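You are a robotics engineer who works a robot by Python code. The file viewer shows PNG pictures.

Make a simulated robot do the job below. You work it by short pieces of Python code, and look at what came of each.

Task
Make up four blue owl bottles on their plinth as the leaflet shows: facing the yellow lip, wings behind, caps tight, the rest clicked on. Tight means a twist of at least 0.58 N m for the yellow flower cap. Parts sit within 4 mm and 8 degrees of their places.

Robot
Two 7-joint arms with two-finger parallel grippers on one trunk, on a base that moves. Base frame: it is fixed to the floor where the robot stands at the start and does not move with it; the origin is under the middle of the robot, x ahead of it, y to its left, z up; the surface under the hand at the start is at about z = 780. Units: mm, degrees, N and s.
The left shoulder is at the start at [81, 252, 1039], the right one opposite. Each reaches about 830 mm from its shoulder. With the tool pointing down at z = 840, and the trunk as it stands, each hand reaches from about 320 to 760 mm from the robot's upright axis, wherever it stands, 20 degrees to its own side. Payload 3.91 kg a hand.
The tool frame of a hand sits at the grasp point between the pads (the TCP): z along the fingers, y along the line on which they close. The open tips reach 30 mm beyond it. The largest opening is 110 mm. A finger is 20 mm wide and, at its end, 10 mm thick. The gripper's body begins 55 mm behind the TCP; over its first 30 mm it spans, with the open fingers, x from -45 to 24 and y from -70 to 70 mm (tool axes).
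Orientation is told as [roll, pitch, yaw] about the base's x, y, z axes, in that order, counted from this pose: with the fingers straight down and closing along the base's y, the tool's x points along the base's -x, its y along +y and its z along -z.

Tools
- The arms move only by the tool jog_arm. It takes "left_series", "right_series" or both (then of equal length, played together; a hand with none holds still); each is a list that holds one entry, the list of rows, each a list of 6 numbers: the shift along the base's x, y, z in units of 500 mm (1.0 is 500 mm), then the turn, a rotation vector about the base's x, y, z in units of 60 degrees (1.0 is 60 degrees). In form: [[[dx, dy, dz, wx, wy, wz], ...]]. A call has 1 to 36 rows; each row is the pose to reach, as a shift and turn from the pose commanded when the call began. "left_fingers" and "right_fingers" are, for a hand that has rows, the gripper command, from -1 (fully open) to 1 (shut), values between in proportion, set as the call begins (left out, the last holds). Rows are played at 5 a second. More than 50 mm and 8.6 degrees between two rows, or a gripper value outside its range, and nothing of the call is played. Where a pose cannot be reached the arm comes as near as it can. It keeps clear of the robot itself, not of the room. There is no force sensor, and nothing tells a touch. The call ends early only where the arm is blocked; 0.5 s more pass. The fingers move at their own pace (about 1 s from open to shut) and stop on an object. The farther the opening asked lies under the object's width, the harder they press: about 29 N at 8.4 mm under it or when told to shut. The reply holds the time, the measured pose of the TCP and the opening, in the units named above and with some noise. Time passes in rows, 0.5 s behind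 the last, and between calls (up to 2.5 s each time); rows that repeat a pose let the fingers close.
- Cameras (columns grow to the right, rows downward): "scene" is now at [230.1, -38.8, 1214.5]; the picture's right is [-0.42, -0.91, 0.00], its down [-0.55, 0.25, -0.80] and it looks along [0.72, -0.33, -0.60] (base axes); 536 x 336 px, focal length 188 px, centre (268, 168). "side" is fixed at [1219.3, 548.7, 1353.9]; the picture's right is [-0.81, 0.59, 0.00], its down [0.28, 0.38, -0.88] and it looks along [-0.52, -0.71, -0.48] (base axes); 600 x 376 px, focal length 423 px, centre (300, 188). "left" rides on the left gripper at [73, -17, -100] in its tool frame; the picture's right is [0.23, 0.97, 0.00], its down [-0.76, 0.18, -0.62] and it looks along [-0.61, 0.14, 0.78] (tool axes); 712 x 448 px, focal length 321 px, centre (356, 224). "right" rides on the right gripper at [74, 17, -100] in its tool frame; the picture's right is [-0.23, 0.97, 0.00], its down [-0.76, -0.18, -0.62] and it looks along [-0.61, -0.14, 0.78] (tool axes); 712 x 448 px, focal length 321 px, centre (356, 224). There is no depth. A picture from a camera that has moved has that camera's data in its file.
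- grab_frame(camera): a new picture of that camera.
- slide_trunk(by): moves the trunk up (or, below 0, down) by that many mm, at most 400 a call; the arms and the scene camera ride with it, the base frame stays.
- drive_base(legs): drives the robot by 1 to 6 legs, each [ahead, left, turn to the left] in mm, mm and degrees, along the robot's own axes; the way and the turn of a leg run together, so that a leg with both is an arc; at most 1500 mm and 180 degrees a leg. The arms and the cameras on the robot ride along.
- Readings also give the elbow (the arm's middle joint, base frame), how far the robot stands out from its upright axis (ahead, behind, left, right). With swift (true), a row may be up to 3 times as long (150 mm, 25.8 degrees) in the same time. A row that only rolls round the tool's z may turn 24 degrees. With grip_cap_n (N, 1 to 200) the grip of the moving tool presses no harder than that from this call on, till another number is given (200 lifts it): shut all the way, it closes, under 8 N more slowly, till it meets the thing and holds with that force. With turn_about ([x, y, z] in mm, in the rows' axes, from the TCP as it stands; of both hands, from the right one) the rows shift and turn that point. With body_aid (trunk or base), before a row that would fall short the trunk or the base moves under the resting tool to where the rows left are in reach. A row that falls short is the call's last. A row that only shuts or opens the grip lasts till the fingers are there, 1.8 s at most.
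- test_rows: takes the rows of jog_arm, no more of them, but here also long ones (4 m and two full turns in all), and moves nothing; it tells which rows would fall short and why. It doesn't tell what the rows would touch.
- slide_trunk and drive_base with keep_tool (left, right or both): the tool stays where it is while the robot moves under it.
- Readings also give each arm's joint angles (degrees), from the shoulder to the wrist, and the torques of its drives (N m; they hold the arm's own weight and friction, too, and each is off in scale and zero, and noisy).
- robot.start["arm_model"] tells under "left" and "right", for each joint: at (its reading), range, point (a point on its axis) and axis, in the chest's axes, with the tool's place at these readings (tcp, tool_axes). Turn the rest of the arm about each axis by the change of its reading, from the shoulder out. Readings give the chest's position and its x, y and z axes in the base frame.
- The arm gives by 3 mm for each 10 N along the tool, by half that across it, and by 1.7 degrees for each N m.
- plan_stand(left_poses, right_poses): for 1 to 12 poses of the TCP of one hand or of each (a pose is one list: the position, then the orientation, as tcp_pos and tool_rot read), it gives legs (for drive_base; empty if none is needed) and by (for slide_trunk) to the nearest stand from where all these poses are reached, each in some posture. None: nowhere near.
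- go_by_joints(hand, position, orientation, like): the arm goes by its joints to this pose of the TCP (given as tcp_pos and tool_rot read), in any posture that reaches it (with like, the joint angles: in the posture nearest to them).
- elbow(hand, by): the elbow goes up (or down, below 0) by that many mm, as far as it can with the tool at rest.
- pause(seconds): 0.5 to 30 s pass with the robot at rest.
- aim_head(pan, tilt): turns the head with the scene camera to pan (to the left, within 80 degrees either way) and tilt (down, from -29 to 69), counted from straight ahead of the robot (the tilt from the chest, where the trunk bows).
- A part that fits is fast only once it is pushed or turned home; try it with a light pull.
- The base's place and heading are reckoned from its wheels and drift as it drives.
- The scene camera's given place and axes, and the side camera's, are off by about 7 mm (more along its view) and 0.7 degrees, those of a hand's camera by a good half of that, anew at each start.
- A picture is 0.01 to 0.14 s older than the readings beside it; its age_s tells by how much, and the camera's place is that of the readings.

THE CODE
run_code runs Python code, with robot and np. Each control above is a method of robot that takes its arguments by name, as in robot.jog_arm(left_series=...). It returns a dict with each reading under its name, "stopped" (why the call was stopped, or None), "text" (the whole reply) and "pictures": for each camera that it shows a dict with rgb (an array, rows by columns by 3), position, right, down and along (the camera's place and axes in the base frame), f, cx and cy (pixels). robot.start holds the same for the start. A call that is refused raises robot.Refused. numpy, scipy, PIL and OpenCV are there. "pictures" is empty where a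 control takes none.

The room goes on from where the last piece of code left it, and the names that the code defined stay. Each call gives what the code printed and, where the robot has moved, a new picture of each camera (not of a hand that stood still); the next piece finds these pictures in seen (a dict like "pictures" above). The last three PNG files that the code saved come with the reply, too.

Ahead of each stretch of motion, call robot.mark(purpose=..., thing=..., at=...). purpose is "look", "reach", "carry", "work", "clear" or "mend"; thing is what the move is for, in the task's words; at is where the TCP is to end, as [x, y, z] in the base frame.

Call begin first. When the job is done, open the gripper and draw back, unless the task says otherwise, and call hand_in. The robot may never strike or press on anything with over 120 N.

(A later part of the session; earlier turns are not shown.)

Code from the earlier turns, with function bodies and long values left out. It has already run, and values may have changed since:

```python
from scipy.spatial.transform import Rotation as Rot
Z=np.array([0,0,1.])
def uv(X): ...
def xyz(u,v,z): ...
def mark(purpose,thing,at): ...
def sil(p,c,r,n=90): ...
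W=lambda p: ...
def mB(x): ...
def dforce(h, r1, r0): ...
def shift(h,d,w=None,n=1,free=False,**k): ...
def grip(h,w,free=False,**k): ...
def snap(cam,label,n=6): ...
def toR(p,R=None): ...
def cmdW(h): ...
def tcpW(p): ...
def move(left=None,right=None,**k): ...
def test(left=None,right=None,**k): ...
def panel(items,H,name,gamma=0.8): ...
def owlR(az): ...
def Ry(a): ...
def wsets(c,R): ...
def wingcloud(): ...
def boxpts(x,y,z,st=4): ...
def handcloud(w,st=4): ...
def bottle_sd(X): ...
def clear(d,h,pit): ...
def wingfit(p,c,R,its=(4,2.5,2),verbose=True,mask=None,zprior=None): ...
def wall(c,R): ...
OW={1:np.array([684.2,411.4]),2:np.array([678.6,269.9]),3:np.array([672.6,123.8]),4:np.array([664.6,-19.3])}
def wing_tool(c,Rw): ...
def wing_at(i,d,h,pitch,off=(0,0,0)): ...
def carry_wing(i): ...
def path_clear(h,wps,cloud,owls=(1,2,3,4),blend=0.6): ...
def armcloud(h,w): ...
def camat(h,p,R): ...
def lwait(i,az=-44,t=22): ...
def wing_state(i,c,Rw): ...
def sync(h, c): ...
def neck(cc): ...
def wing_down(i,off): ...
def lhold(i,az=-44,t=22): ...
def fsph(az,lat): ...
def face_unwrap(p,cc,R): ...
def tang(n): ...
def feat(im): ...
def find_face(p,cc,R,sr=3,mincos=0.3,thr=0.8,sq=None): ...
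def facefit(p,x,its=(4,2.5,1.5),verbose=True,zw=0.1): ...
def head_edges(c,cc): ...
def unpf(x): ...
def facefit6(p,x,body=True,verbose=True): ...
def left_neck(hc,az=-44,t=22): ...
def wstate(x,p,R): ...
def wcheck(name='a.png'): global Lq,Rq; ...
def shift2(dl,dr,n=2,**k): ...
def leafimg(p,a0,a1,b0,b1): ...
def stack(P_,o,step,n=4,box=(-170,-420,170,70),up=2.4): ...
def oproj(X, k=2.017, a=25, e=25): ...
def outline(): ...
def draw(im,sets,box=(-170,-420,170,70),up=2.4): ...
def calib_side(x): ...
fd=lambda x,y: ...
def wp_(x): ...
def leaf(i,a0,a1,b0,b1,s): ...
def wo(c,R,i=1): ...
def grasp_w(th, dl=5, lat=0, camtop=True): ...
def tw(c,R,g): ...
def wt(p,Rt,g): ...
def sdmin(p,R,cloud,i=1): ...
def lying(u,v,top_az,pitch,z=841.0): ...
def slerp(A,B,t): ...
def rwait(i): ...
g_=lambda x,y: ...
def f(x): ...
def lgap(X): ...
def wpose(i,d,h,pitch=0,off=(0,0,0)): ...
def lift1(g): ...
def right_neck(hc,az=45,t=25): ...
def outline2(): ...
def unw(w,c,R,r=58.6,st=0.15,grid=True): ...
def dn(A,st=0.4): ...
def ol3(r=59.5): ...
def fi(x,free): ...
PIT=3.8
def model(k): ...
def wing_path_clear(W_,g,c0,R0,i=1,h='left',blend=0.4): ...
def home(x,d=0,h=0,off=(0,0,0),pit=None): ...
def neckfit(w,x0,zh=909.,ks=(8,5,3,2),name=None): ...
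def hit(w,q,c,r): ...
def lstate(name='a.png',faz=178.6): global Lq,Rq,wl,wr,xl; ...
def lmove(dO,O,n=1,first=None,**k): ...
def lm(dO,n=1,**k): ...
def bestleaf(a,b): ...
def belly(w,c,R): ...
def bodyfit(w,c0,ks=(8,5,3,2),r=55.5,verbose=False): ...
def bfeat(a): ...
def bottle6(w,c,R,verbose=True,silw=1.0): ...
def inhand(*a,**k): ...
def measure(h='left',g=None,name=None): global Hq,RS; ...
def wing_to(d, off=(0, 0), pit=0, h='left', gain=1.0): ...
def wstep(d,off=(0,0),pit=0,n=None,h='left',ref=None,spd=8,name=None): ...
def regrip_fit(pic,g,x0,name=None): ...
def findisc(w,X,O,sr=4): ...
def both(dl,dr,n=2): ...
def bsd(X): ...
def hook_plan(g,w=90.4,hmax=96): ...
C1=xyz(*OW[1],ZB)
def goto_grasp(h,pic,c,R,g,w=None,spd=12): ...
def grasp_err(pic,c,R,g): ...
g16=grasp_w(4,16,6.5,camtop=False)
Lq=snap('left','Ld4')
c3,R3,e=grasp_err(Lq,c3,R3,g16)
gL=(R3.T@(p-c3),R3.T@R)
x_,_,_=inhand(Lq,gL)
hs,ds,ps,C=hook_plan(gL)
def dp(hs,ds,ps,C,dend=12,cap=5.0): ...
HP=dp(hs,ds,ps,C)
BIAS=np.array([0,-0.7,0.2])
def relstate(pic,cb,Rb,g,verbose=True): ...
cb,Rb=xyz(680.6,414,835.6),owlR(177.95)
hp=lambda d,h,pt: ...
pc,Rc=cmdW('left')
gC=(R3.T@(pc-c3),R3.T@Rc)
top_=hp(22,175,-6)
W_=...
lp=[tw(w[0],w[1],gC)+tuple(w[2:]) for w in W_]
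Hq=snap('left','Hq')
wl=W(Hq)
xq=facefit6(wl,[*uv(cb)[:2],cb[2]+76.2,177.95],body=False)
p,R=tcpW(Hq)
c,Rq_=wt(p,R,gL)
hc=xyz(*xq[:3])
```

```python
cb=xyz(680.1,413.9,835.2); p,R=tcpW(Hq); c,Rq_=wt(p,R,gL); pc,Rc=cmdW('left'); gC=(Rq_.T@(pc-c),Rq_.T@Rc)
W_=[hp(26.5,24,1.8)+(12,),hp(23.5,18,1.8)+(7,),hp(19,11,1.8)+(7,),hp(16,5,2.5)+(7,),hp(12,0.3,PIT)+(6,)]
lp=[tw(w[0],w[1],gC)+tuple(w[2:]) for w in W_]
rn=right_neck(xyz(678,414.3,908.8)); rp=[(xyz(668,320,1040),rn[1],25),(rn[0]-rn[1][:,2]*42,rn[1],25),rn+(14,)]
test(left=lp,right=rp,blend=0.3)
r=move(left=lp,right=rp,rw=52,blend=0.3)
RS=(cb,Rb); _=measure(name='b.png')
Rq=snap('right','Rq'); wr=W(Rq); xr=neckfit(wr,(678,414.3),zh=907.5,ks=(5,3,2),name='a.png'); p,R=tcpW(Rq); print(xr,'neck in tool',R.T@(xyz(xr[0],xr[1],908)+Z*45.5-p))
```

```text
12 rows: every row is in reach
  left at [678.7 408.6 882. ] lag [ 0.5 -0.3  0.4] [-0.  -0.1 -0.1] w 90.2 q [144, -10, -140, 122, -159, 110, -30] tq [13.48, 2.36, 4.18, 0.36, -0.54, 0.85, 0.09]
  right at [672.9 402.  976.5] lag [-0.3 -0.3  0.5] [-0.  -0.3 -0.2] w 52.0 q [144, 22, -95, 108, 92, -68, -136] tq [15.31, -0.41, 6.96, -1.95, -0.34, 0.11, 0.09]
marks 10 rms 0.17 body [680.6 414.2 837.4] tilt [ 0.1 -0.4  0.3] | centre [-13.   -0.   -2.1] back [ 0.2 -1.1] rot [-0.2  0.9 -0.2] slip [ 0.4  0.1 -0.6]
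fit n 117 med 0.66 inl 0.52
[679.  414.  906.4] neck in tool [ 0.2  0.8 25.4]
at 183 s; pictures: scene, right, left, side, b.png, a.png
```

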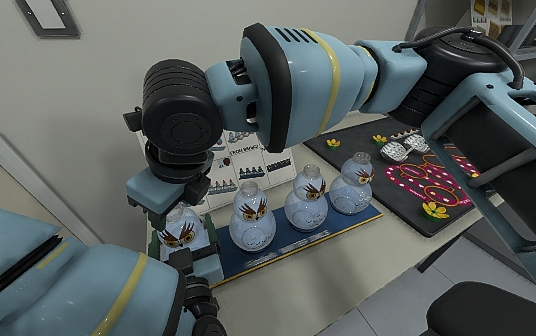

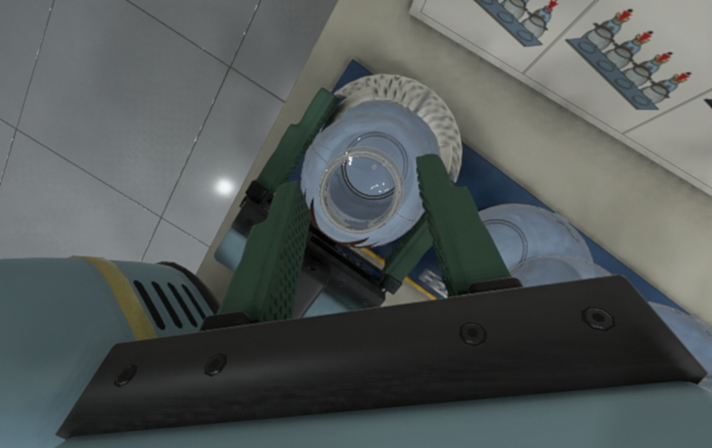

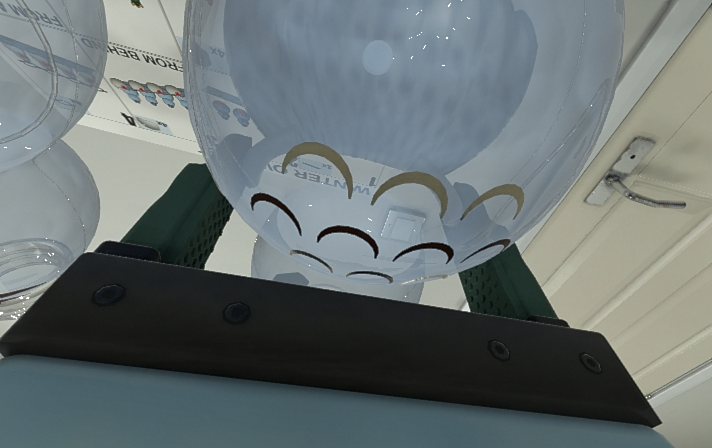

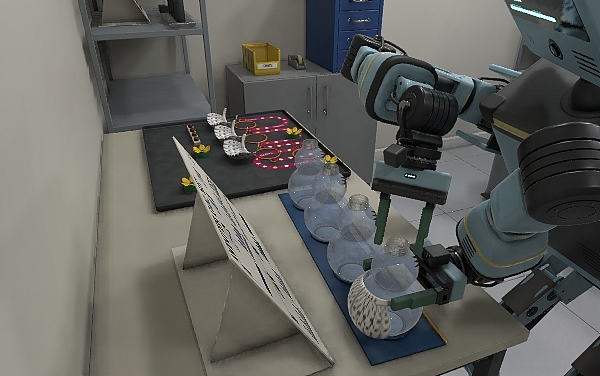

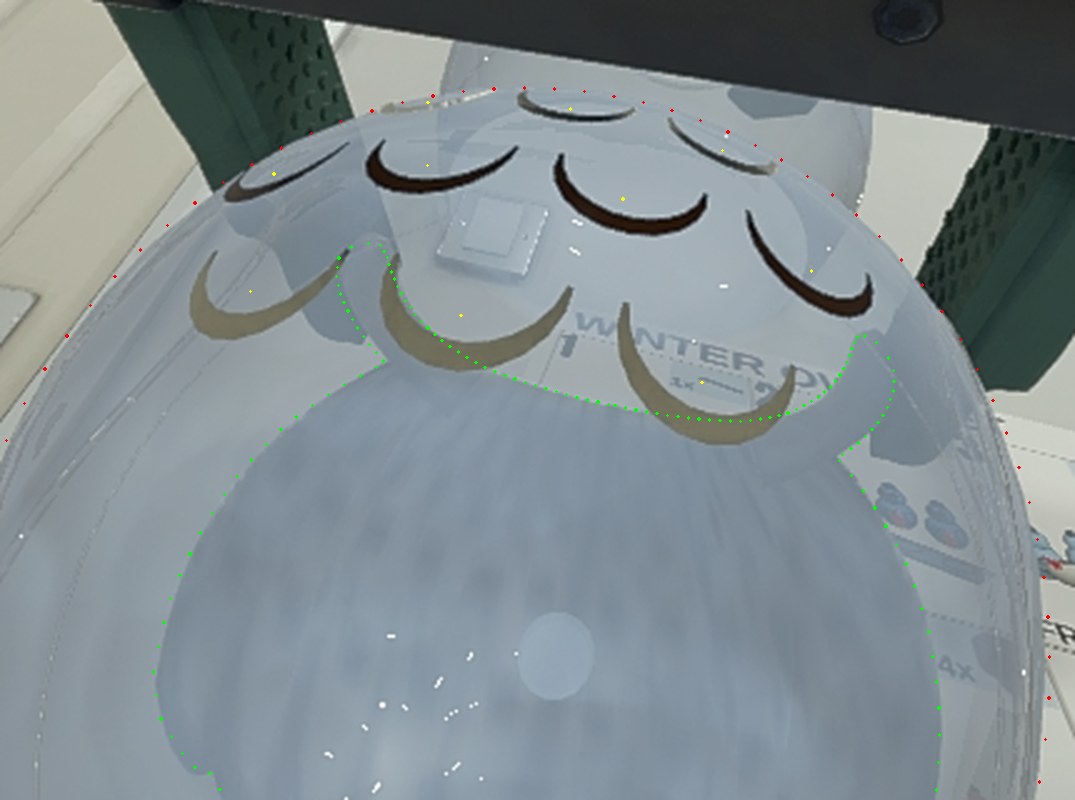

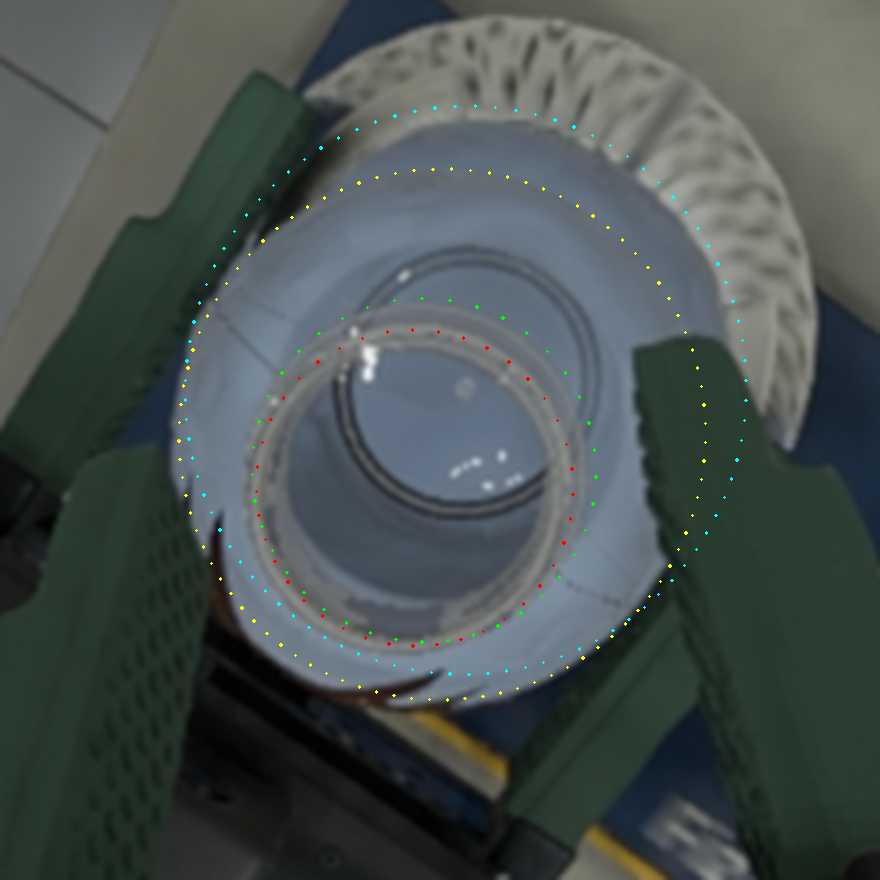

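```python
mark('work','wings',toR(wing_to(-1.3)[0]))
r=grip('right',15); rR0=r; rM0=r; O=RS[1]
t1=wing_to(10,(0,0)); pr,Rr=cmdW('right')
r=move(left=[t1+(2,)],right=[(pr-Z*16,Rr,8)],free=False,blend=0.0); print(dforce('right',r,rR0)); rM0=r; _=measure()
e=RS[5]; r=wstep(1,(e[1]*0.3,e[2]*0.3))
```

```text
right at [672.9 402.1 976.5] lag [-0.2 -0.1  0.3] [-0.  -0.2 -0.1] w 34.0 q [144, 22, -95, 108, 92, -68, -136] tq [15.2, -0.54, 6.97, -2.09, -0.27, 0.02, 0.0]
  left at [675.9 409.1 884.4] lag [-0.2  0.2  0.3] [-0.  -0.4 -0.3] w 90.2 q [144, -10, -139, 123, -159, 110, -30] tq [13.23, 1.94, 4.4, -0.51, -0.56, 0.75, 0.04]
  right at [672.4 402.  976.6] lag [-0.6 -0.2 16.4] [ 0.8 -0.9 -0.1] w 34.0 q [144, 22, -95, 109, 91, -67, -136] tq [3.66, -3.03, -1.51, 2.42, 1.63, -2.24, -0.07]
[ -4.6  -2.3 -23.4  -0.3   0.   -0. ]
marks 10 rms 0.1 body [681.6 414.1 836.1] tilt [ 0.1 -0.2  0.4] | centre [-9.  -0.3  2. ] back [0.1 1.6] rot [-0.  -0.4 -0.3] slip [-0.2 -0.4 -0.1]
  left at [667.5 409.2 882.9] lag [-0.2  0.4  0.4] [-0.   0.  -0.3] w 90.2 q [144, -10, -138, 124, -158, 112, -29] tq [13.01, 1.06, 3.85, -0.56, -0.49, 0.92, 0.02]
   F [-0.8 -0.3 -2.3] other [ 1.4 -0.2  0. ]
marks 10 rms 0.09 body [680.9 414.5 836.3] tilt [ 0.2 -0.2  0.4] | centre [-1.2  0.2  0.4] back [ 0.2 -0.2] rot [-0.  -0.6  0. ] slip [-0.4 -0.5  0. ]
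at 185 s; pictures: scene, right, left, side
```

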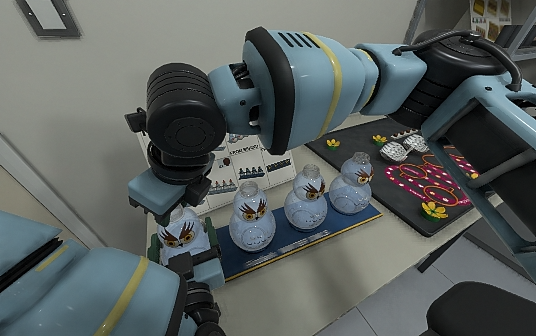

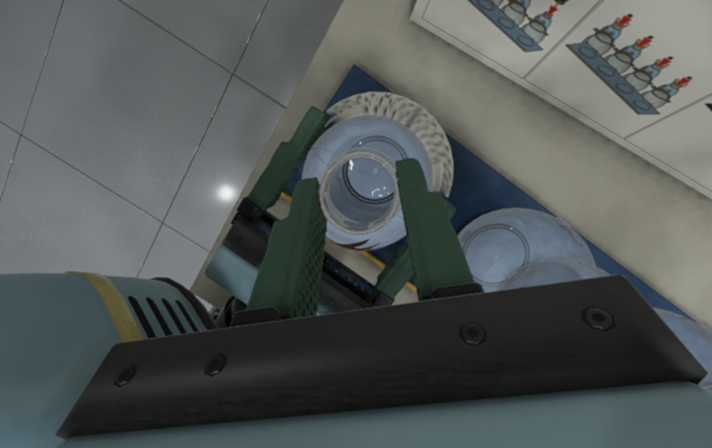

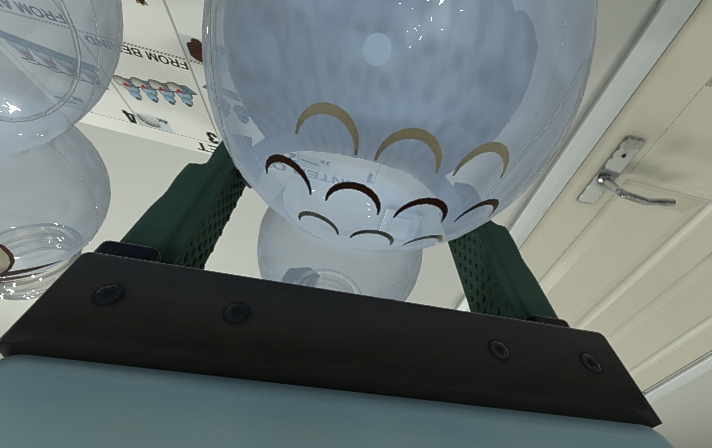

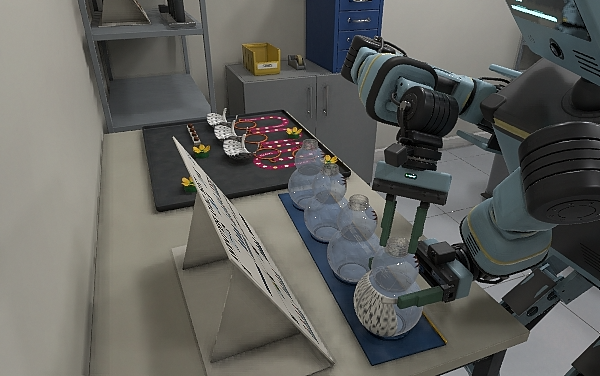

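```python
def both(dl,dr,n=2):
    f=lambda d:toR(O@np.array(d,float)+C1)-toR(C1)
    r=shift2(f(dl),f(dr),n=n); both.F=dforce('left',r,rM0)[:3]; print('   F',both.F,'right',dforce('right',r,rR0)[:3]); measure(); return r
r=both([9.5,0,0.6],[-3,0,-3],2)
for k in range(4):
    if r['left_gripper_width']<90 or abs(inhand(Hq,gL,x0=BIAS)[0][1]-BIAS[1])>2 or both.F[0]<-36: break
    r=both([3,0,0.2],[-1.2,0,-1],1)
```

```text
left at [665.3 410.3 881.8] lag [ 7.1  1.1 -1.3] [0.  0.1 0. ] w 90.4 q [143, -9, -138, 125, -159, 113, -31] tq [14.21, -0.9, 5.95, 3.3, -1.03, 2.69, 0.0]
  right at [673.4 402.1 976.2] lag [-2.7  0.1 19. ] [ 1.  -0.5  0.2] w 34.0 q [145, 22, -96, 109, 92, -66, -137] tq [2.93, -1.76, -2.65, -1.78, -0.48, -2.42, -0.09]
   F [-17.9   3.7   7.1] right [  9.    2.  -25.8]
marks 10 rms 0.09 body [681.5 414.9 836.3] tilt [ 0.3 -0.6  1.1] | centre [ 0.3 -0.5 -1. ] back [-0.1 -0.3] rot [-0.2  0.6 -0.4] slip [ 0.5 -1.2 -0.3]
  left at [662.8 410.5 882.8] lag [ 7.6  1.3 -0.5] [ 0.  -0.3  0.2] w 89.9 q [143, -9, -138, 125, -159, 114, -30] tq [12.32, -1.25, 6.62, 4.57, -0.37, 2.04, 0.05]
  right at [673.  402.4 976.1] lag [-4.2  0.4 19.9] [ 1.  -0.5  0.3] w 33.7 q [145, 22, -96, 109, 92, -66, -137] tq [1.94, -0.86, -4.03, -1.48, -0.53, -3.13, -0.16]
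   F [-21.4   2.9   6.1] right [  8.6  -1.4 -28.3]
marks 10 rms 0.1 body [680.3 415.1 837. ] tilt [ 0.5 -0.6  1. ] | centre [ 4.2 -0.6 -0.9] back [-0.5 -2.4] rot [-0.4 -1.4 -0.1] slip [-1.9  0.2 -0.5]
at 187 s; pictures: scene, left, side
```

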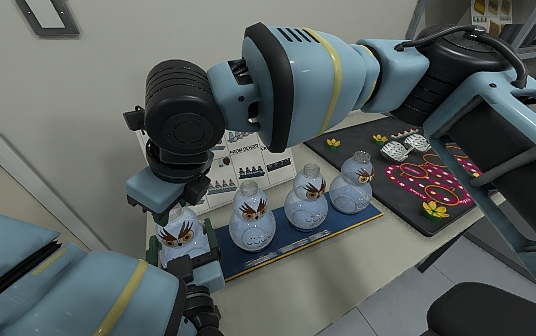

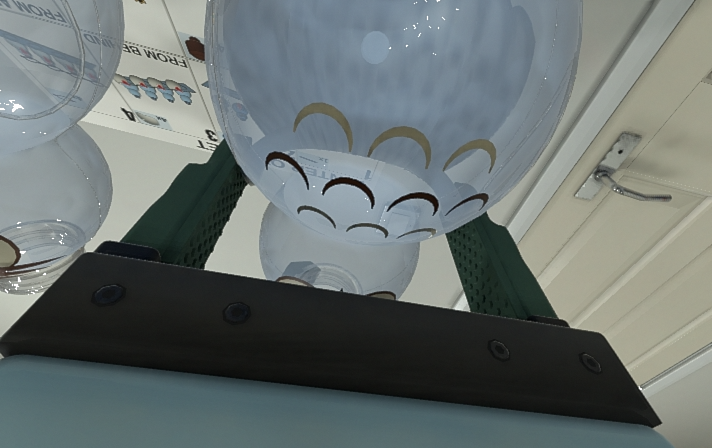

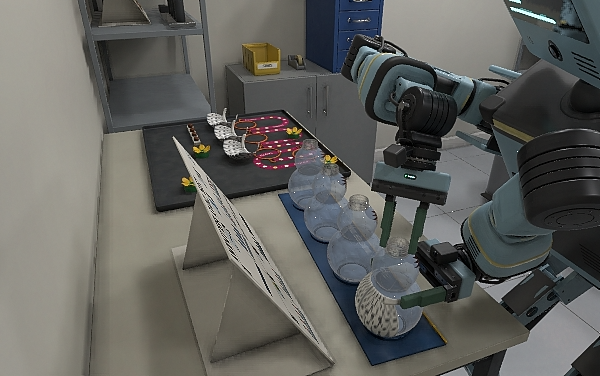

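```python
def regrip_fit(pic,g,x0,name=None):
    g1=(g[0]-np.array([x0[1],0,x0[2]]),g[1]); x,cc,RR=inhand(pic,g1,name,ks=(4,2.5,1.5),x0=BIAS+[x0[0],0,0]); x=x-BIAS
    p,R=tcpW(pic); c,Rw_=wt(p,R,g1); piv=np.array([-2,0,38.5]); Rr=Ry(x[0]); cc=c+Rw_@(piv-Rr@piv+np.array([x[1],0,x[2]])); RR=Rw_@Rr
    print(np.round(x,1)); return RR.T@(p-cc),RR.T@R
g2=regrip_fit(Hq,gL,(0.5,-3.5,-0.4),'a.png'); print(g2[0]); gL=g2; _=measure()
r=both([-9.5,0,-0.6],[3,0,0],3)
r=both([-2.5,0,0],[0,0,0],1)
```

```text
[ 0.2  0.6 -0.3]
[16.7  0.8 47.9]
marks 10 rms 0.1 body [680.3 415.1 837. ] tilt [ 0.5 -0.6  1. ] | centre [-0.2 -0.6 -0.9] back [-0.4 -0.1] rot [-0.4  0.8 -0.1] slip [ 0.1  0.1 -0.1]
  left at [663.  410.6 883. ] lag [-1.8  1.6  0.3] [ 0.2 -0.2  0.3] w 89.9 q [143, -9, -138, 124, -158, 113, -31] tq [13.85, 0.52, 5.14, -1.73, -1.01, 0.26, 0.11]
  right at [673.1 402.  975.9] lag [-1.1 -0.2 19.7] [ 1.1 -0.7  0.2] w 33.7 q [145, 22, -96, 109, 92, -66, -136] tq [2.1, -4.77, -2.72, 1.9, 1.31, -2.33, 0.04]
   F [ 3.3 -5.4 -1.1] right [ -1.    3.3 -27.2]
marks 10 rms 0.1 body [680.3 415.4 837. ] tilt [ 0.3 -0.6  1. ] | centre [-0.2 -0.5 -0.8] back [-0.4 -0.1] rot [-0.4  0.7 -0. ] slip [ 0.2  0.1 -0.1]
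  left at [666.9 409.5 882.2] lag [-0.3  0.6 -0.4] [ 0.  -0.2  0. ] w 89.9 q [143, -9, -138, 124, -159, 112, -31] tq [13.47, 2.31, 4.61, 0.38, -0.53, 0.68, 0.12]
  right at [673.2 402.  975.9] lag [-1.1 -0.1 19.6] [ 1.  -0.8  0.2] w 33.7 q [145, 22, -96, 109, 92, -66, -136] tq [2.24, -3.58, -2.82, 1.69, 1.35, -2.71, -0.09]
   F [-1.7  2.2  2.3] right [ -0.8   0.1 -26.2]
marks 10 rms 0.1 body [680.7 415.8 836.1] tilt [ 0.3 -0.5  0.9] | centre [-3.9  1.2 -0.8] back [1.4 0.1] rot [-0.2  0.9 -0.2] slip [ 0.4  0.3 -0.3]
at 189 s; pictures: scene, left, side, a.png
```

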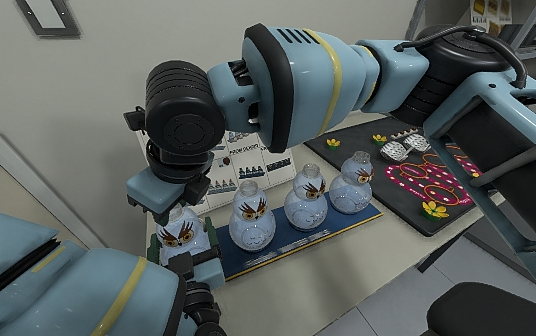

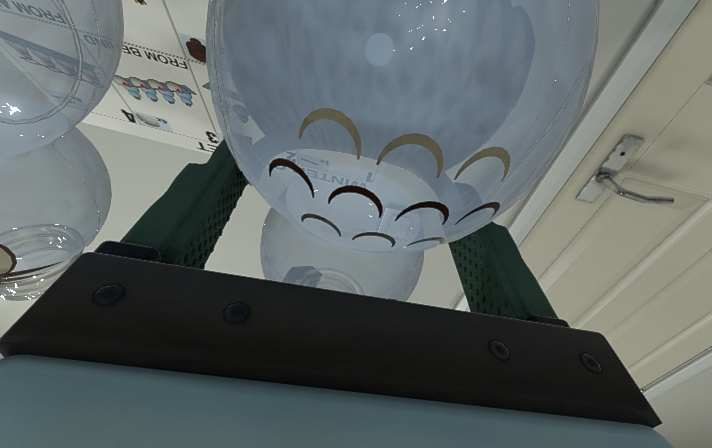

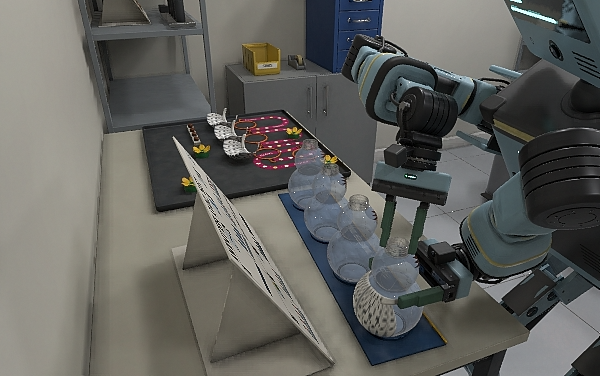

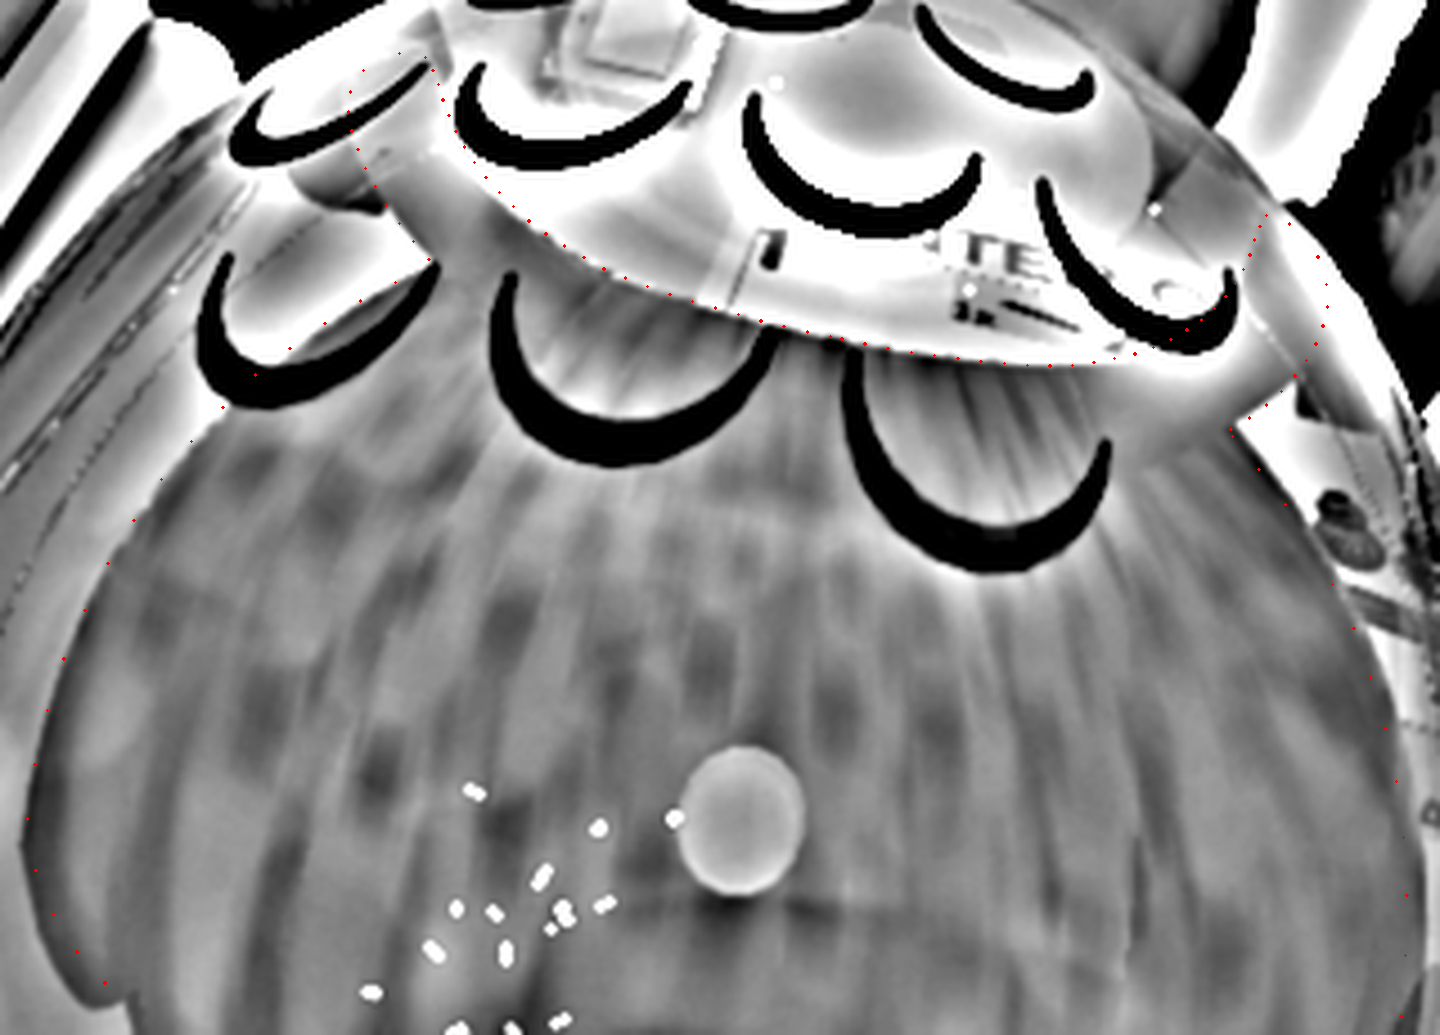

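```python
mark('mend','wings',toR(wing_to(18)[0]))
r=wstep(18.5,(0,-0.5),spd=10)
mark('work','wings',toR(wing_to(0)[0]))
e=RS[5]; r=wstep(8,(e[1]*0.4-0.3,e[2]*0.4-0.3)); rM0=r; rRf=r
e=RS[5]; r=wstep(1.5,(e[1]*0.4-0.4,e[2]*0.4-0.3))
```

```text
left at [682.1 411.4 883.9] lag [-0.5  1.7  0.7] [-0.  -0.5 -0.1] w 89.9 q [144, -8, -138, 122, -159, 109, -31] tq [12.92, 1.09, 5.0, -0.49, -0.5, 0.76, 0.07]
   F [-1.4 -2.3 -0.5] other [ 1.   0.3 -4.6]
marks 10 rms 0.14 body [681.6 415.3 836.4] tilt [ 0.3 -0.5  0.9] | centre [-17.5  -1.4   0.2] back [-1.2  0.7] rot [ 0.   0.5 -0.2] slip [ 0.6  0.4 -0.5]
  left at [673.1 409.9 882.6] lag [-0.3  0.7 -0.6] [-0.2 -0.1  0.1] w 89.9 q [144, -8, -137, 124, -158, 110, -31] tq [12.98, 1.22, 4.37, -0.25, -0.46, 0.73, 0.08]
   F [-1.4 -0.5 -1. ] other [ 2.1  1.2 -4.2]
marks 10 rms 0.1 body [681.2 414.6 835.4] tilt [ 0.3 -0.4  0.9] | centre [-8.4 -0.5 -0.4] back [-0.7 -0.9] rot [ 0.2 -0.5  0.3] slip [ 0.5  0.2 -0.4]
  left at [667.4 411.1 881.7] lag [ 1.3  1.5 -1.1] [ 0.1 -0.1 -0.1] w 89.9 q [143, -9, -138, 124, -158, 112, -31] tq [12.12, 1.31, 4.16, -0.09, -0.48, 0.54, 0.02]
   F [ 0.1  0.  -1.7] other [-0.4 -0.6  1.2]
marks 10 rms 0.09 body [682.2 415.9 836. ] tilt [ 0.3 -0.4  0.9] | centre [-2.6 -0.4 -1.5] back [-0.2 -1.1] rot [-0.3  0.4 -0.2] slip [ 1.   0.  -0.2]
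at 191 s; pictures: scene, left, side
```

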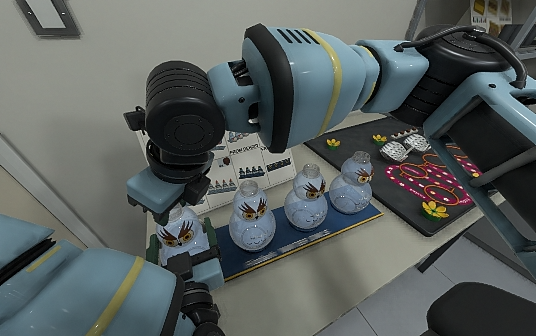

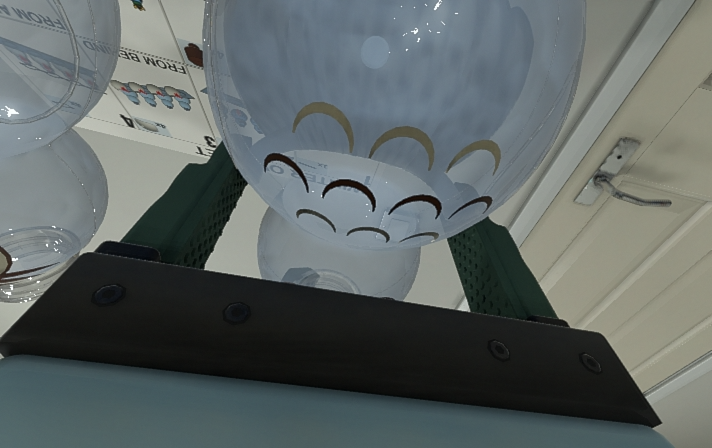

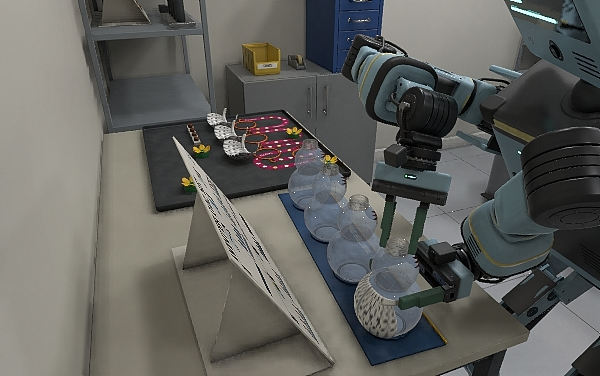

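```python
O=RS[1]
r=both([10,0,0.9],[-3,0,0],2); print('   right vs free',dforce('right',r,rRf)[:3])
r=both([-7,-0.5,-0.4],[3,0,0],2); print('   right vs free',dforce('right',r,rRf)[:3])
```

```text
left at [664.2 410.4 882.1] lag [ 8.1  0.6 -1.7] [ 0.2 -0.1  0.2] w 89.9 q [144, -10, -138, 125, -157, 112, -30] tq [12.54, -1.2, 5.34, 3.09, -0.56, 1.66, 0.04]
  right at [674.2 402.8 975.8] lag [-3.   0.8 19.6] [ 1.2 -0.7  0.4] w 33.7 q [145, 22, -96, 109, 92, -66, -137] tq [1.0, -1.05, -4.89, -0.94, -0.4, -3.49, 0.0]
   F [-13.9   2.6   2.9] right [  7.2  -1.8 -30.5]
marks 10 rms 0.07 body [681.7 415.1 836. ] tilt [ 0.2 -0.6  1.2] | centre [-0.2 -0.6 -1.2] back [-0.4 -0.1] rot [-0.3  1.1 -0.2] slip [ 1.5  0.1 -0.3]
   right vs free [ 9.3 -0.7 -3. ]
  left at [664.  410.3 882.4] lag [ 0.9  0.2 -1. ] [ 0.2 -0.   0.1] w 89.9 q [144, -10, -138, 125, -157, 112, -30] tq [12.56, 2.22, 3.88, 0.49, -0.17, 0.97, 0.1]
  right at [672.7 402.6 975.7] lag [-1.5  0.5 19.4] [ 1.1 -0.9  0.2] w 33.7 q [145, 22, -96, 109, 92, -66, -136] tq [1.69, -3.57, -4.27, 2.68, 1.43, -3.48, 0.04]
   F [-1.7  3.5  0.6] right [ -3.7  -2.  -28.8]
marks 10 rms 0.08 body [681.4 415.1 836.1] tilt [ 0.1 -0.6  1.1] | centre [-0.1 -0.6 -0.9] back [-0.4 -0.1] rot [-0.3  0.8 -0.2] slip [ 1.3  0.  -0.2]
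   right vs free [-1.5 -0.9 -1.3]
at 193 s; pictures: scene, side
```

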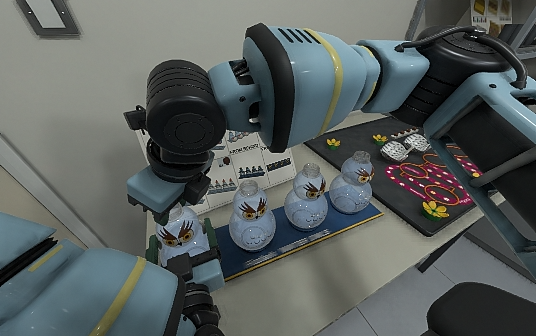

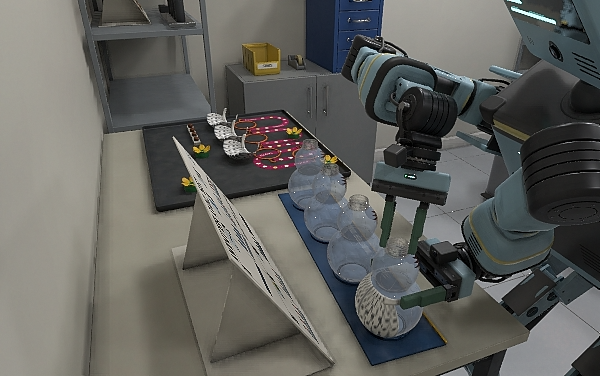

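```python
r=grip('left',60,grip_cap_n=2); _=measure()
r=shift('left',toR(C1-O[:,0]*4.5)-toR(C1),n=2); print(dforce('left',r,rM0)[:3])
Hq=snap('left','Hq'); 
for dx in (0,4):
    g2=regrip_fit(Hq,gL,(1.3,dx,0),'a.png' if dx else 'b.png'); _=relstate(Hq,RS[0],RS[1],g2)
```

```text
left at [663.7 410.4 882.2] lag [ 0.6  0.2 -1.1] [-0.  -0.3  0.1] w 91.2 q [144, -10, -138, 125, -157, 112, -30] tq [12.32, 2.29, 4.65, 0.09, -0.38, 0.8, 0.29]
marks 10 rms 0.09 body [681.2 415.  836. ] tilt [ 0.4 -0.5  1. ] | centre [-0.2 -0.5 -1. ] back [-0.4 -0. ] rot [-0.3  1.  -0.1] slip [ 1.3  0.2 -0.3]
  left at [668.1 411.2 882.3] lag [ 0.5  1.1 -1. ] [-0.2 -0.1  0. ] w 91.5 q [144, -9, -138, 124, -157, 111, -30] tq [14.06, 3.2, 3.67, -1.36, -0.3, 0.81, 0.04]
[5.1 2.1 1.8]
[3.  0.4 0.6]
marks 10 rms 0.09 body [682.2 416.  836.5] tilt [ 0.1 -0.5  1. ] | centre [-4.3 -0.2 -0.6] back [-0.  2.] rot [ 0.1  2.6 -0.2] slip [ 0.   0.  -0.1]
[ 1.2 -0.4  0.4]
marks 10 rms 0.09 body [682.2 416.  836.5] tilt [ 0.1 -0.5  1. ] | centre [ 0.2 -0.3 -0.9] back [-0.  -0.3] rot [ 0.1  0.6 -0.2] slip [-0. -0. -0.]
at 194 s; pictures: scene, left, side, b.png, a.png
```

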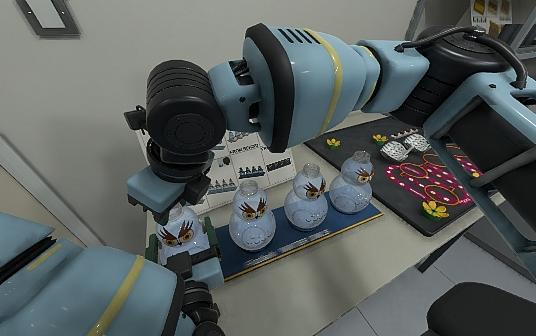

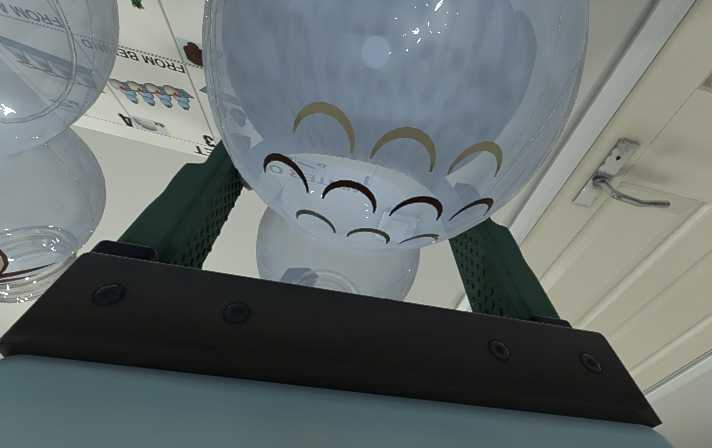

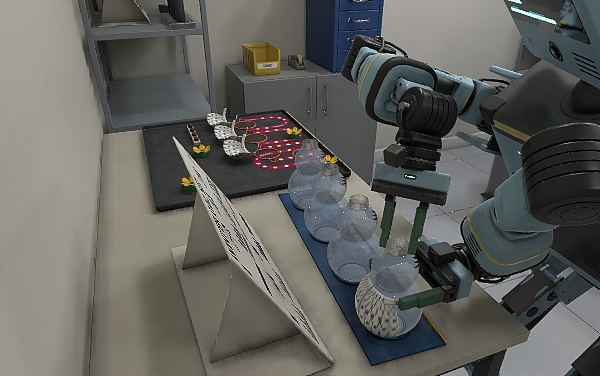

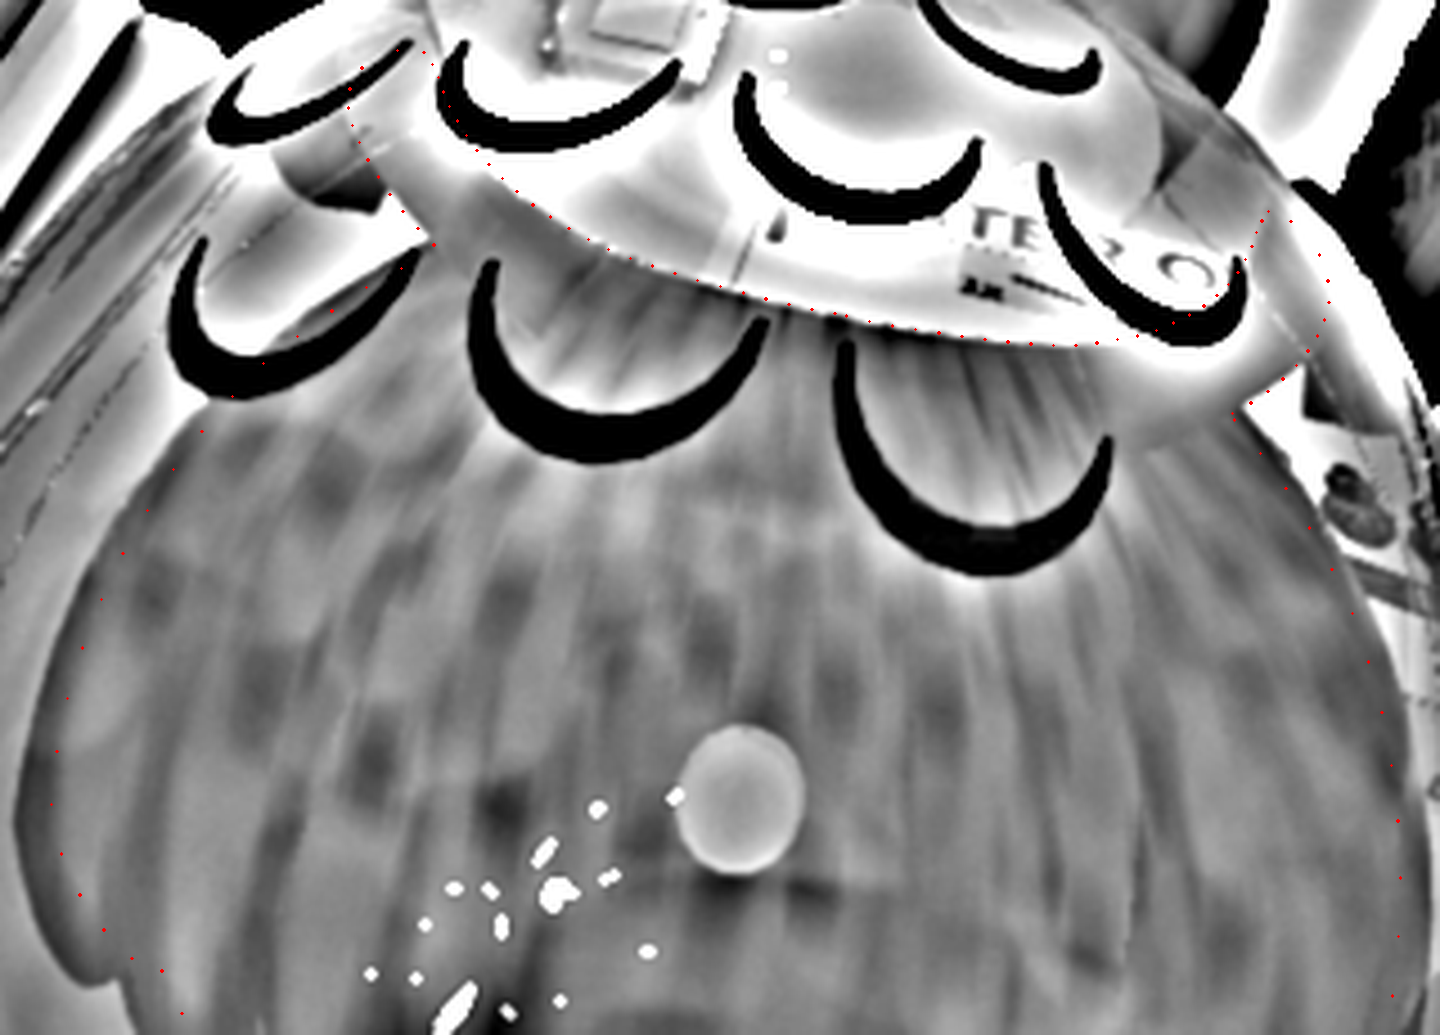

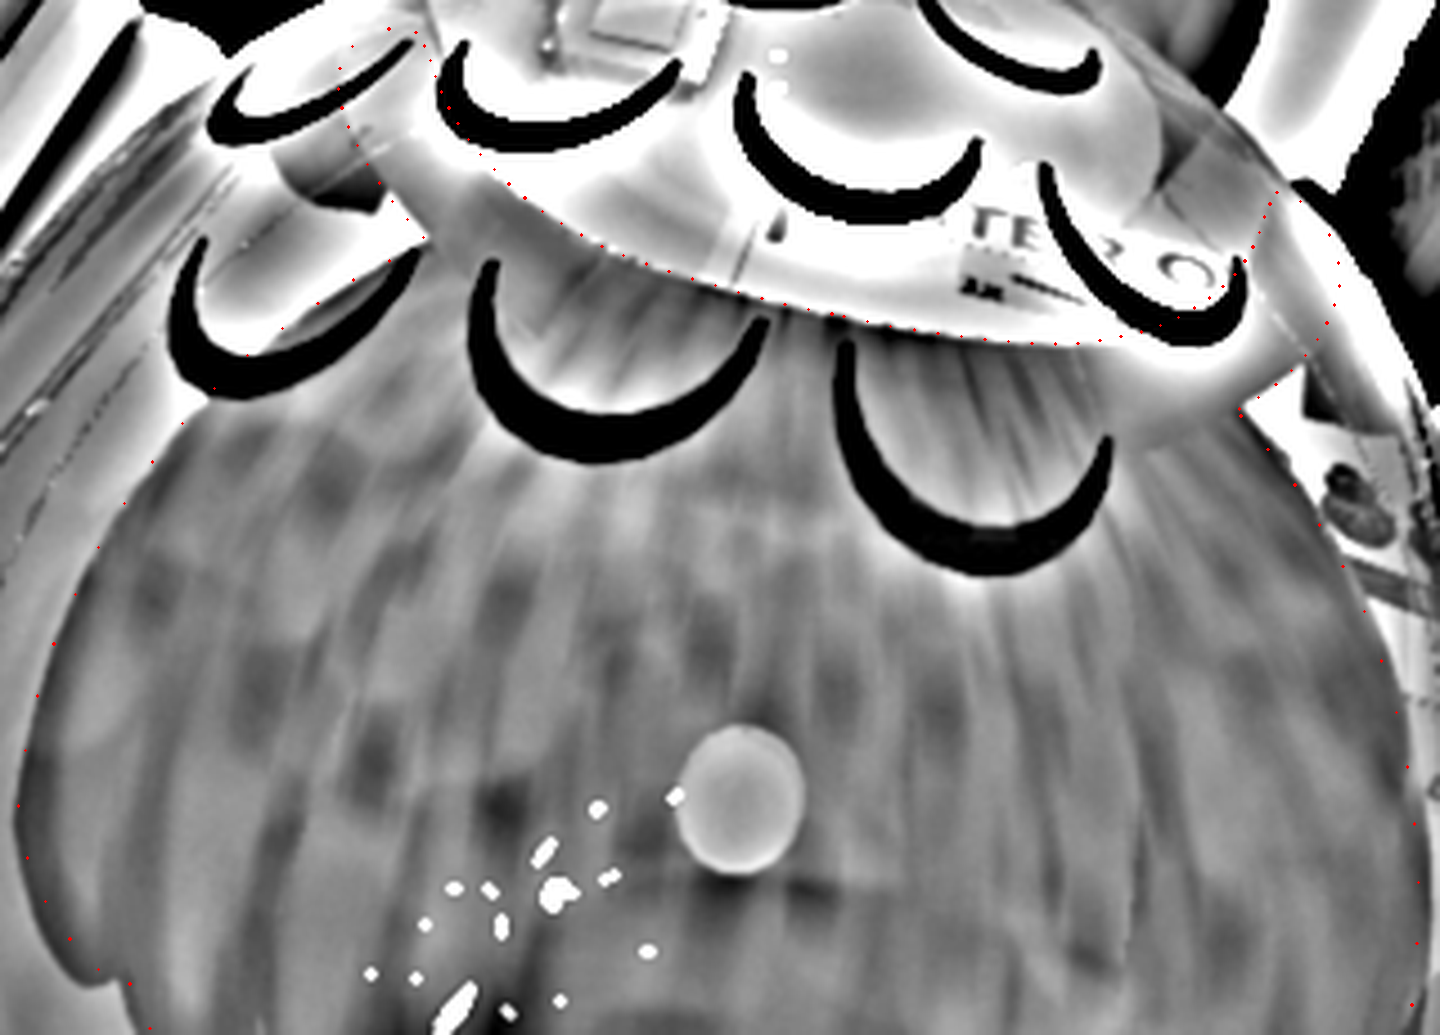

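```python
HOMEOFF=np.array([0,0,-0.9]); 
pl,Rl=cmdW('left'); pr,Rr=cmdW('right')
mark('clear','wings',toR(pl-Rl[:,2]*70))
r=move(left=[(pl,Rl,0.01),(pl-Rl[:,2]*2,Rl,1.2),(pl-Rl[:,2]*62+Z*3,Rl,25)],right=[(pr+Z*18.5,Rr,6)],lw=104,grip_cap_n=200,blend=0.2,free={'left':True,'right':False})
print(dforce('right',r,rR0))
Hq=snap('left','Hq'); cb,Rb=bottle6(W(Hq),RS[0],RS[1]); Dq=snap('side','Dq')
cW,RW=cb+Rb@HOMEOFF,Rb@Ry(PIT+0.7)
panel([(W(Hq),(220,0,520,220),[cW+ol3(59.2)[::8]@RW.T]),(W(Dq),(335,245,435,350))],700,'a.png')
```

```text
left at [650.5 412.4 884.9] lag [44.8  1.1 -3. ] [-0.2 -0.2 -0. ] w 103.7 q [144, -10, -137, 127, -156, 115, -29] tq [12.97, 1.3, 4.45, 0.14, -0.34, 0.84, 0.01]
  right at [673.4 403.3 975.4] lag [-0.9  1.1  0.7] [ 0.8 -0.5  0.3] w 33.8 q [145, 22, -96, 108, 92, -67, -137] tq [10.6, -1.59, 2.64, -0.24, 0.45, -1.69, -0.06]
[-1.9 -1.6 -9.7 -0.7  0.  -0.2]
marks 10 rms 0.06 body [682.7 415.6 837.5] tilt [ 0.2 -0.5  1.1]
at 196 s; pictures: scene, left, side, a.png
```

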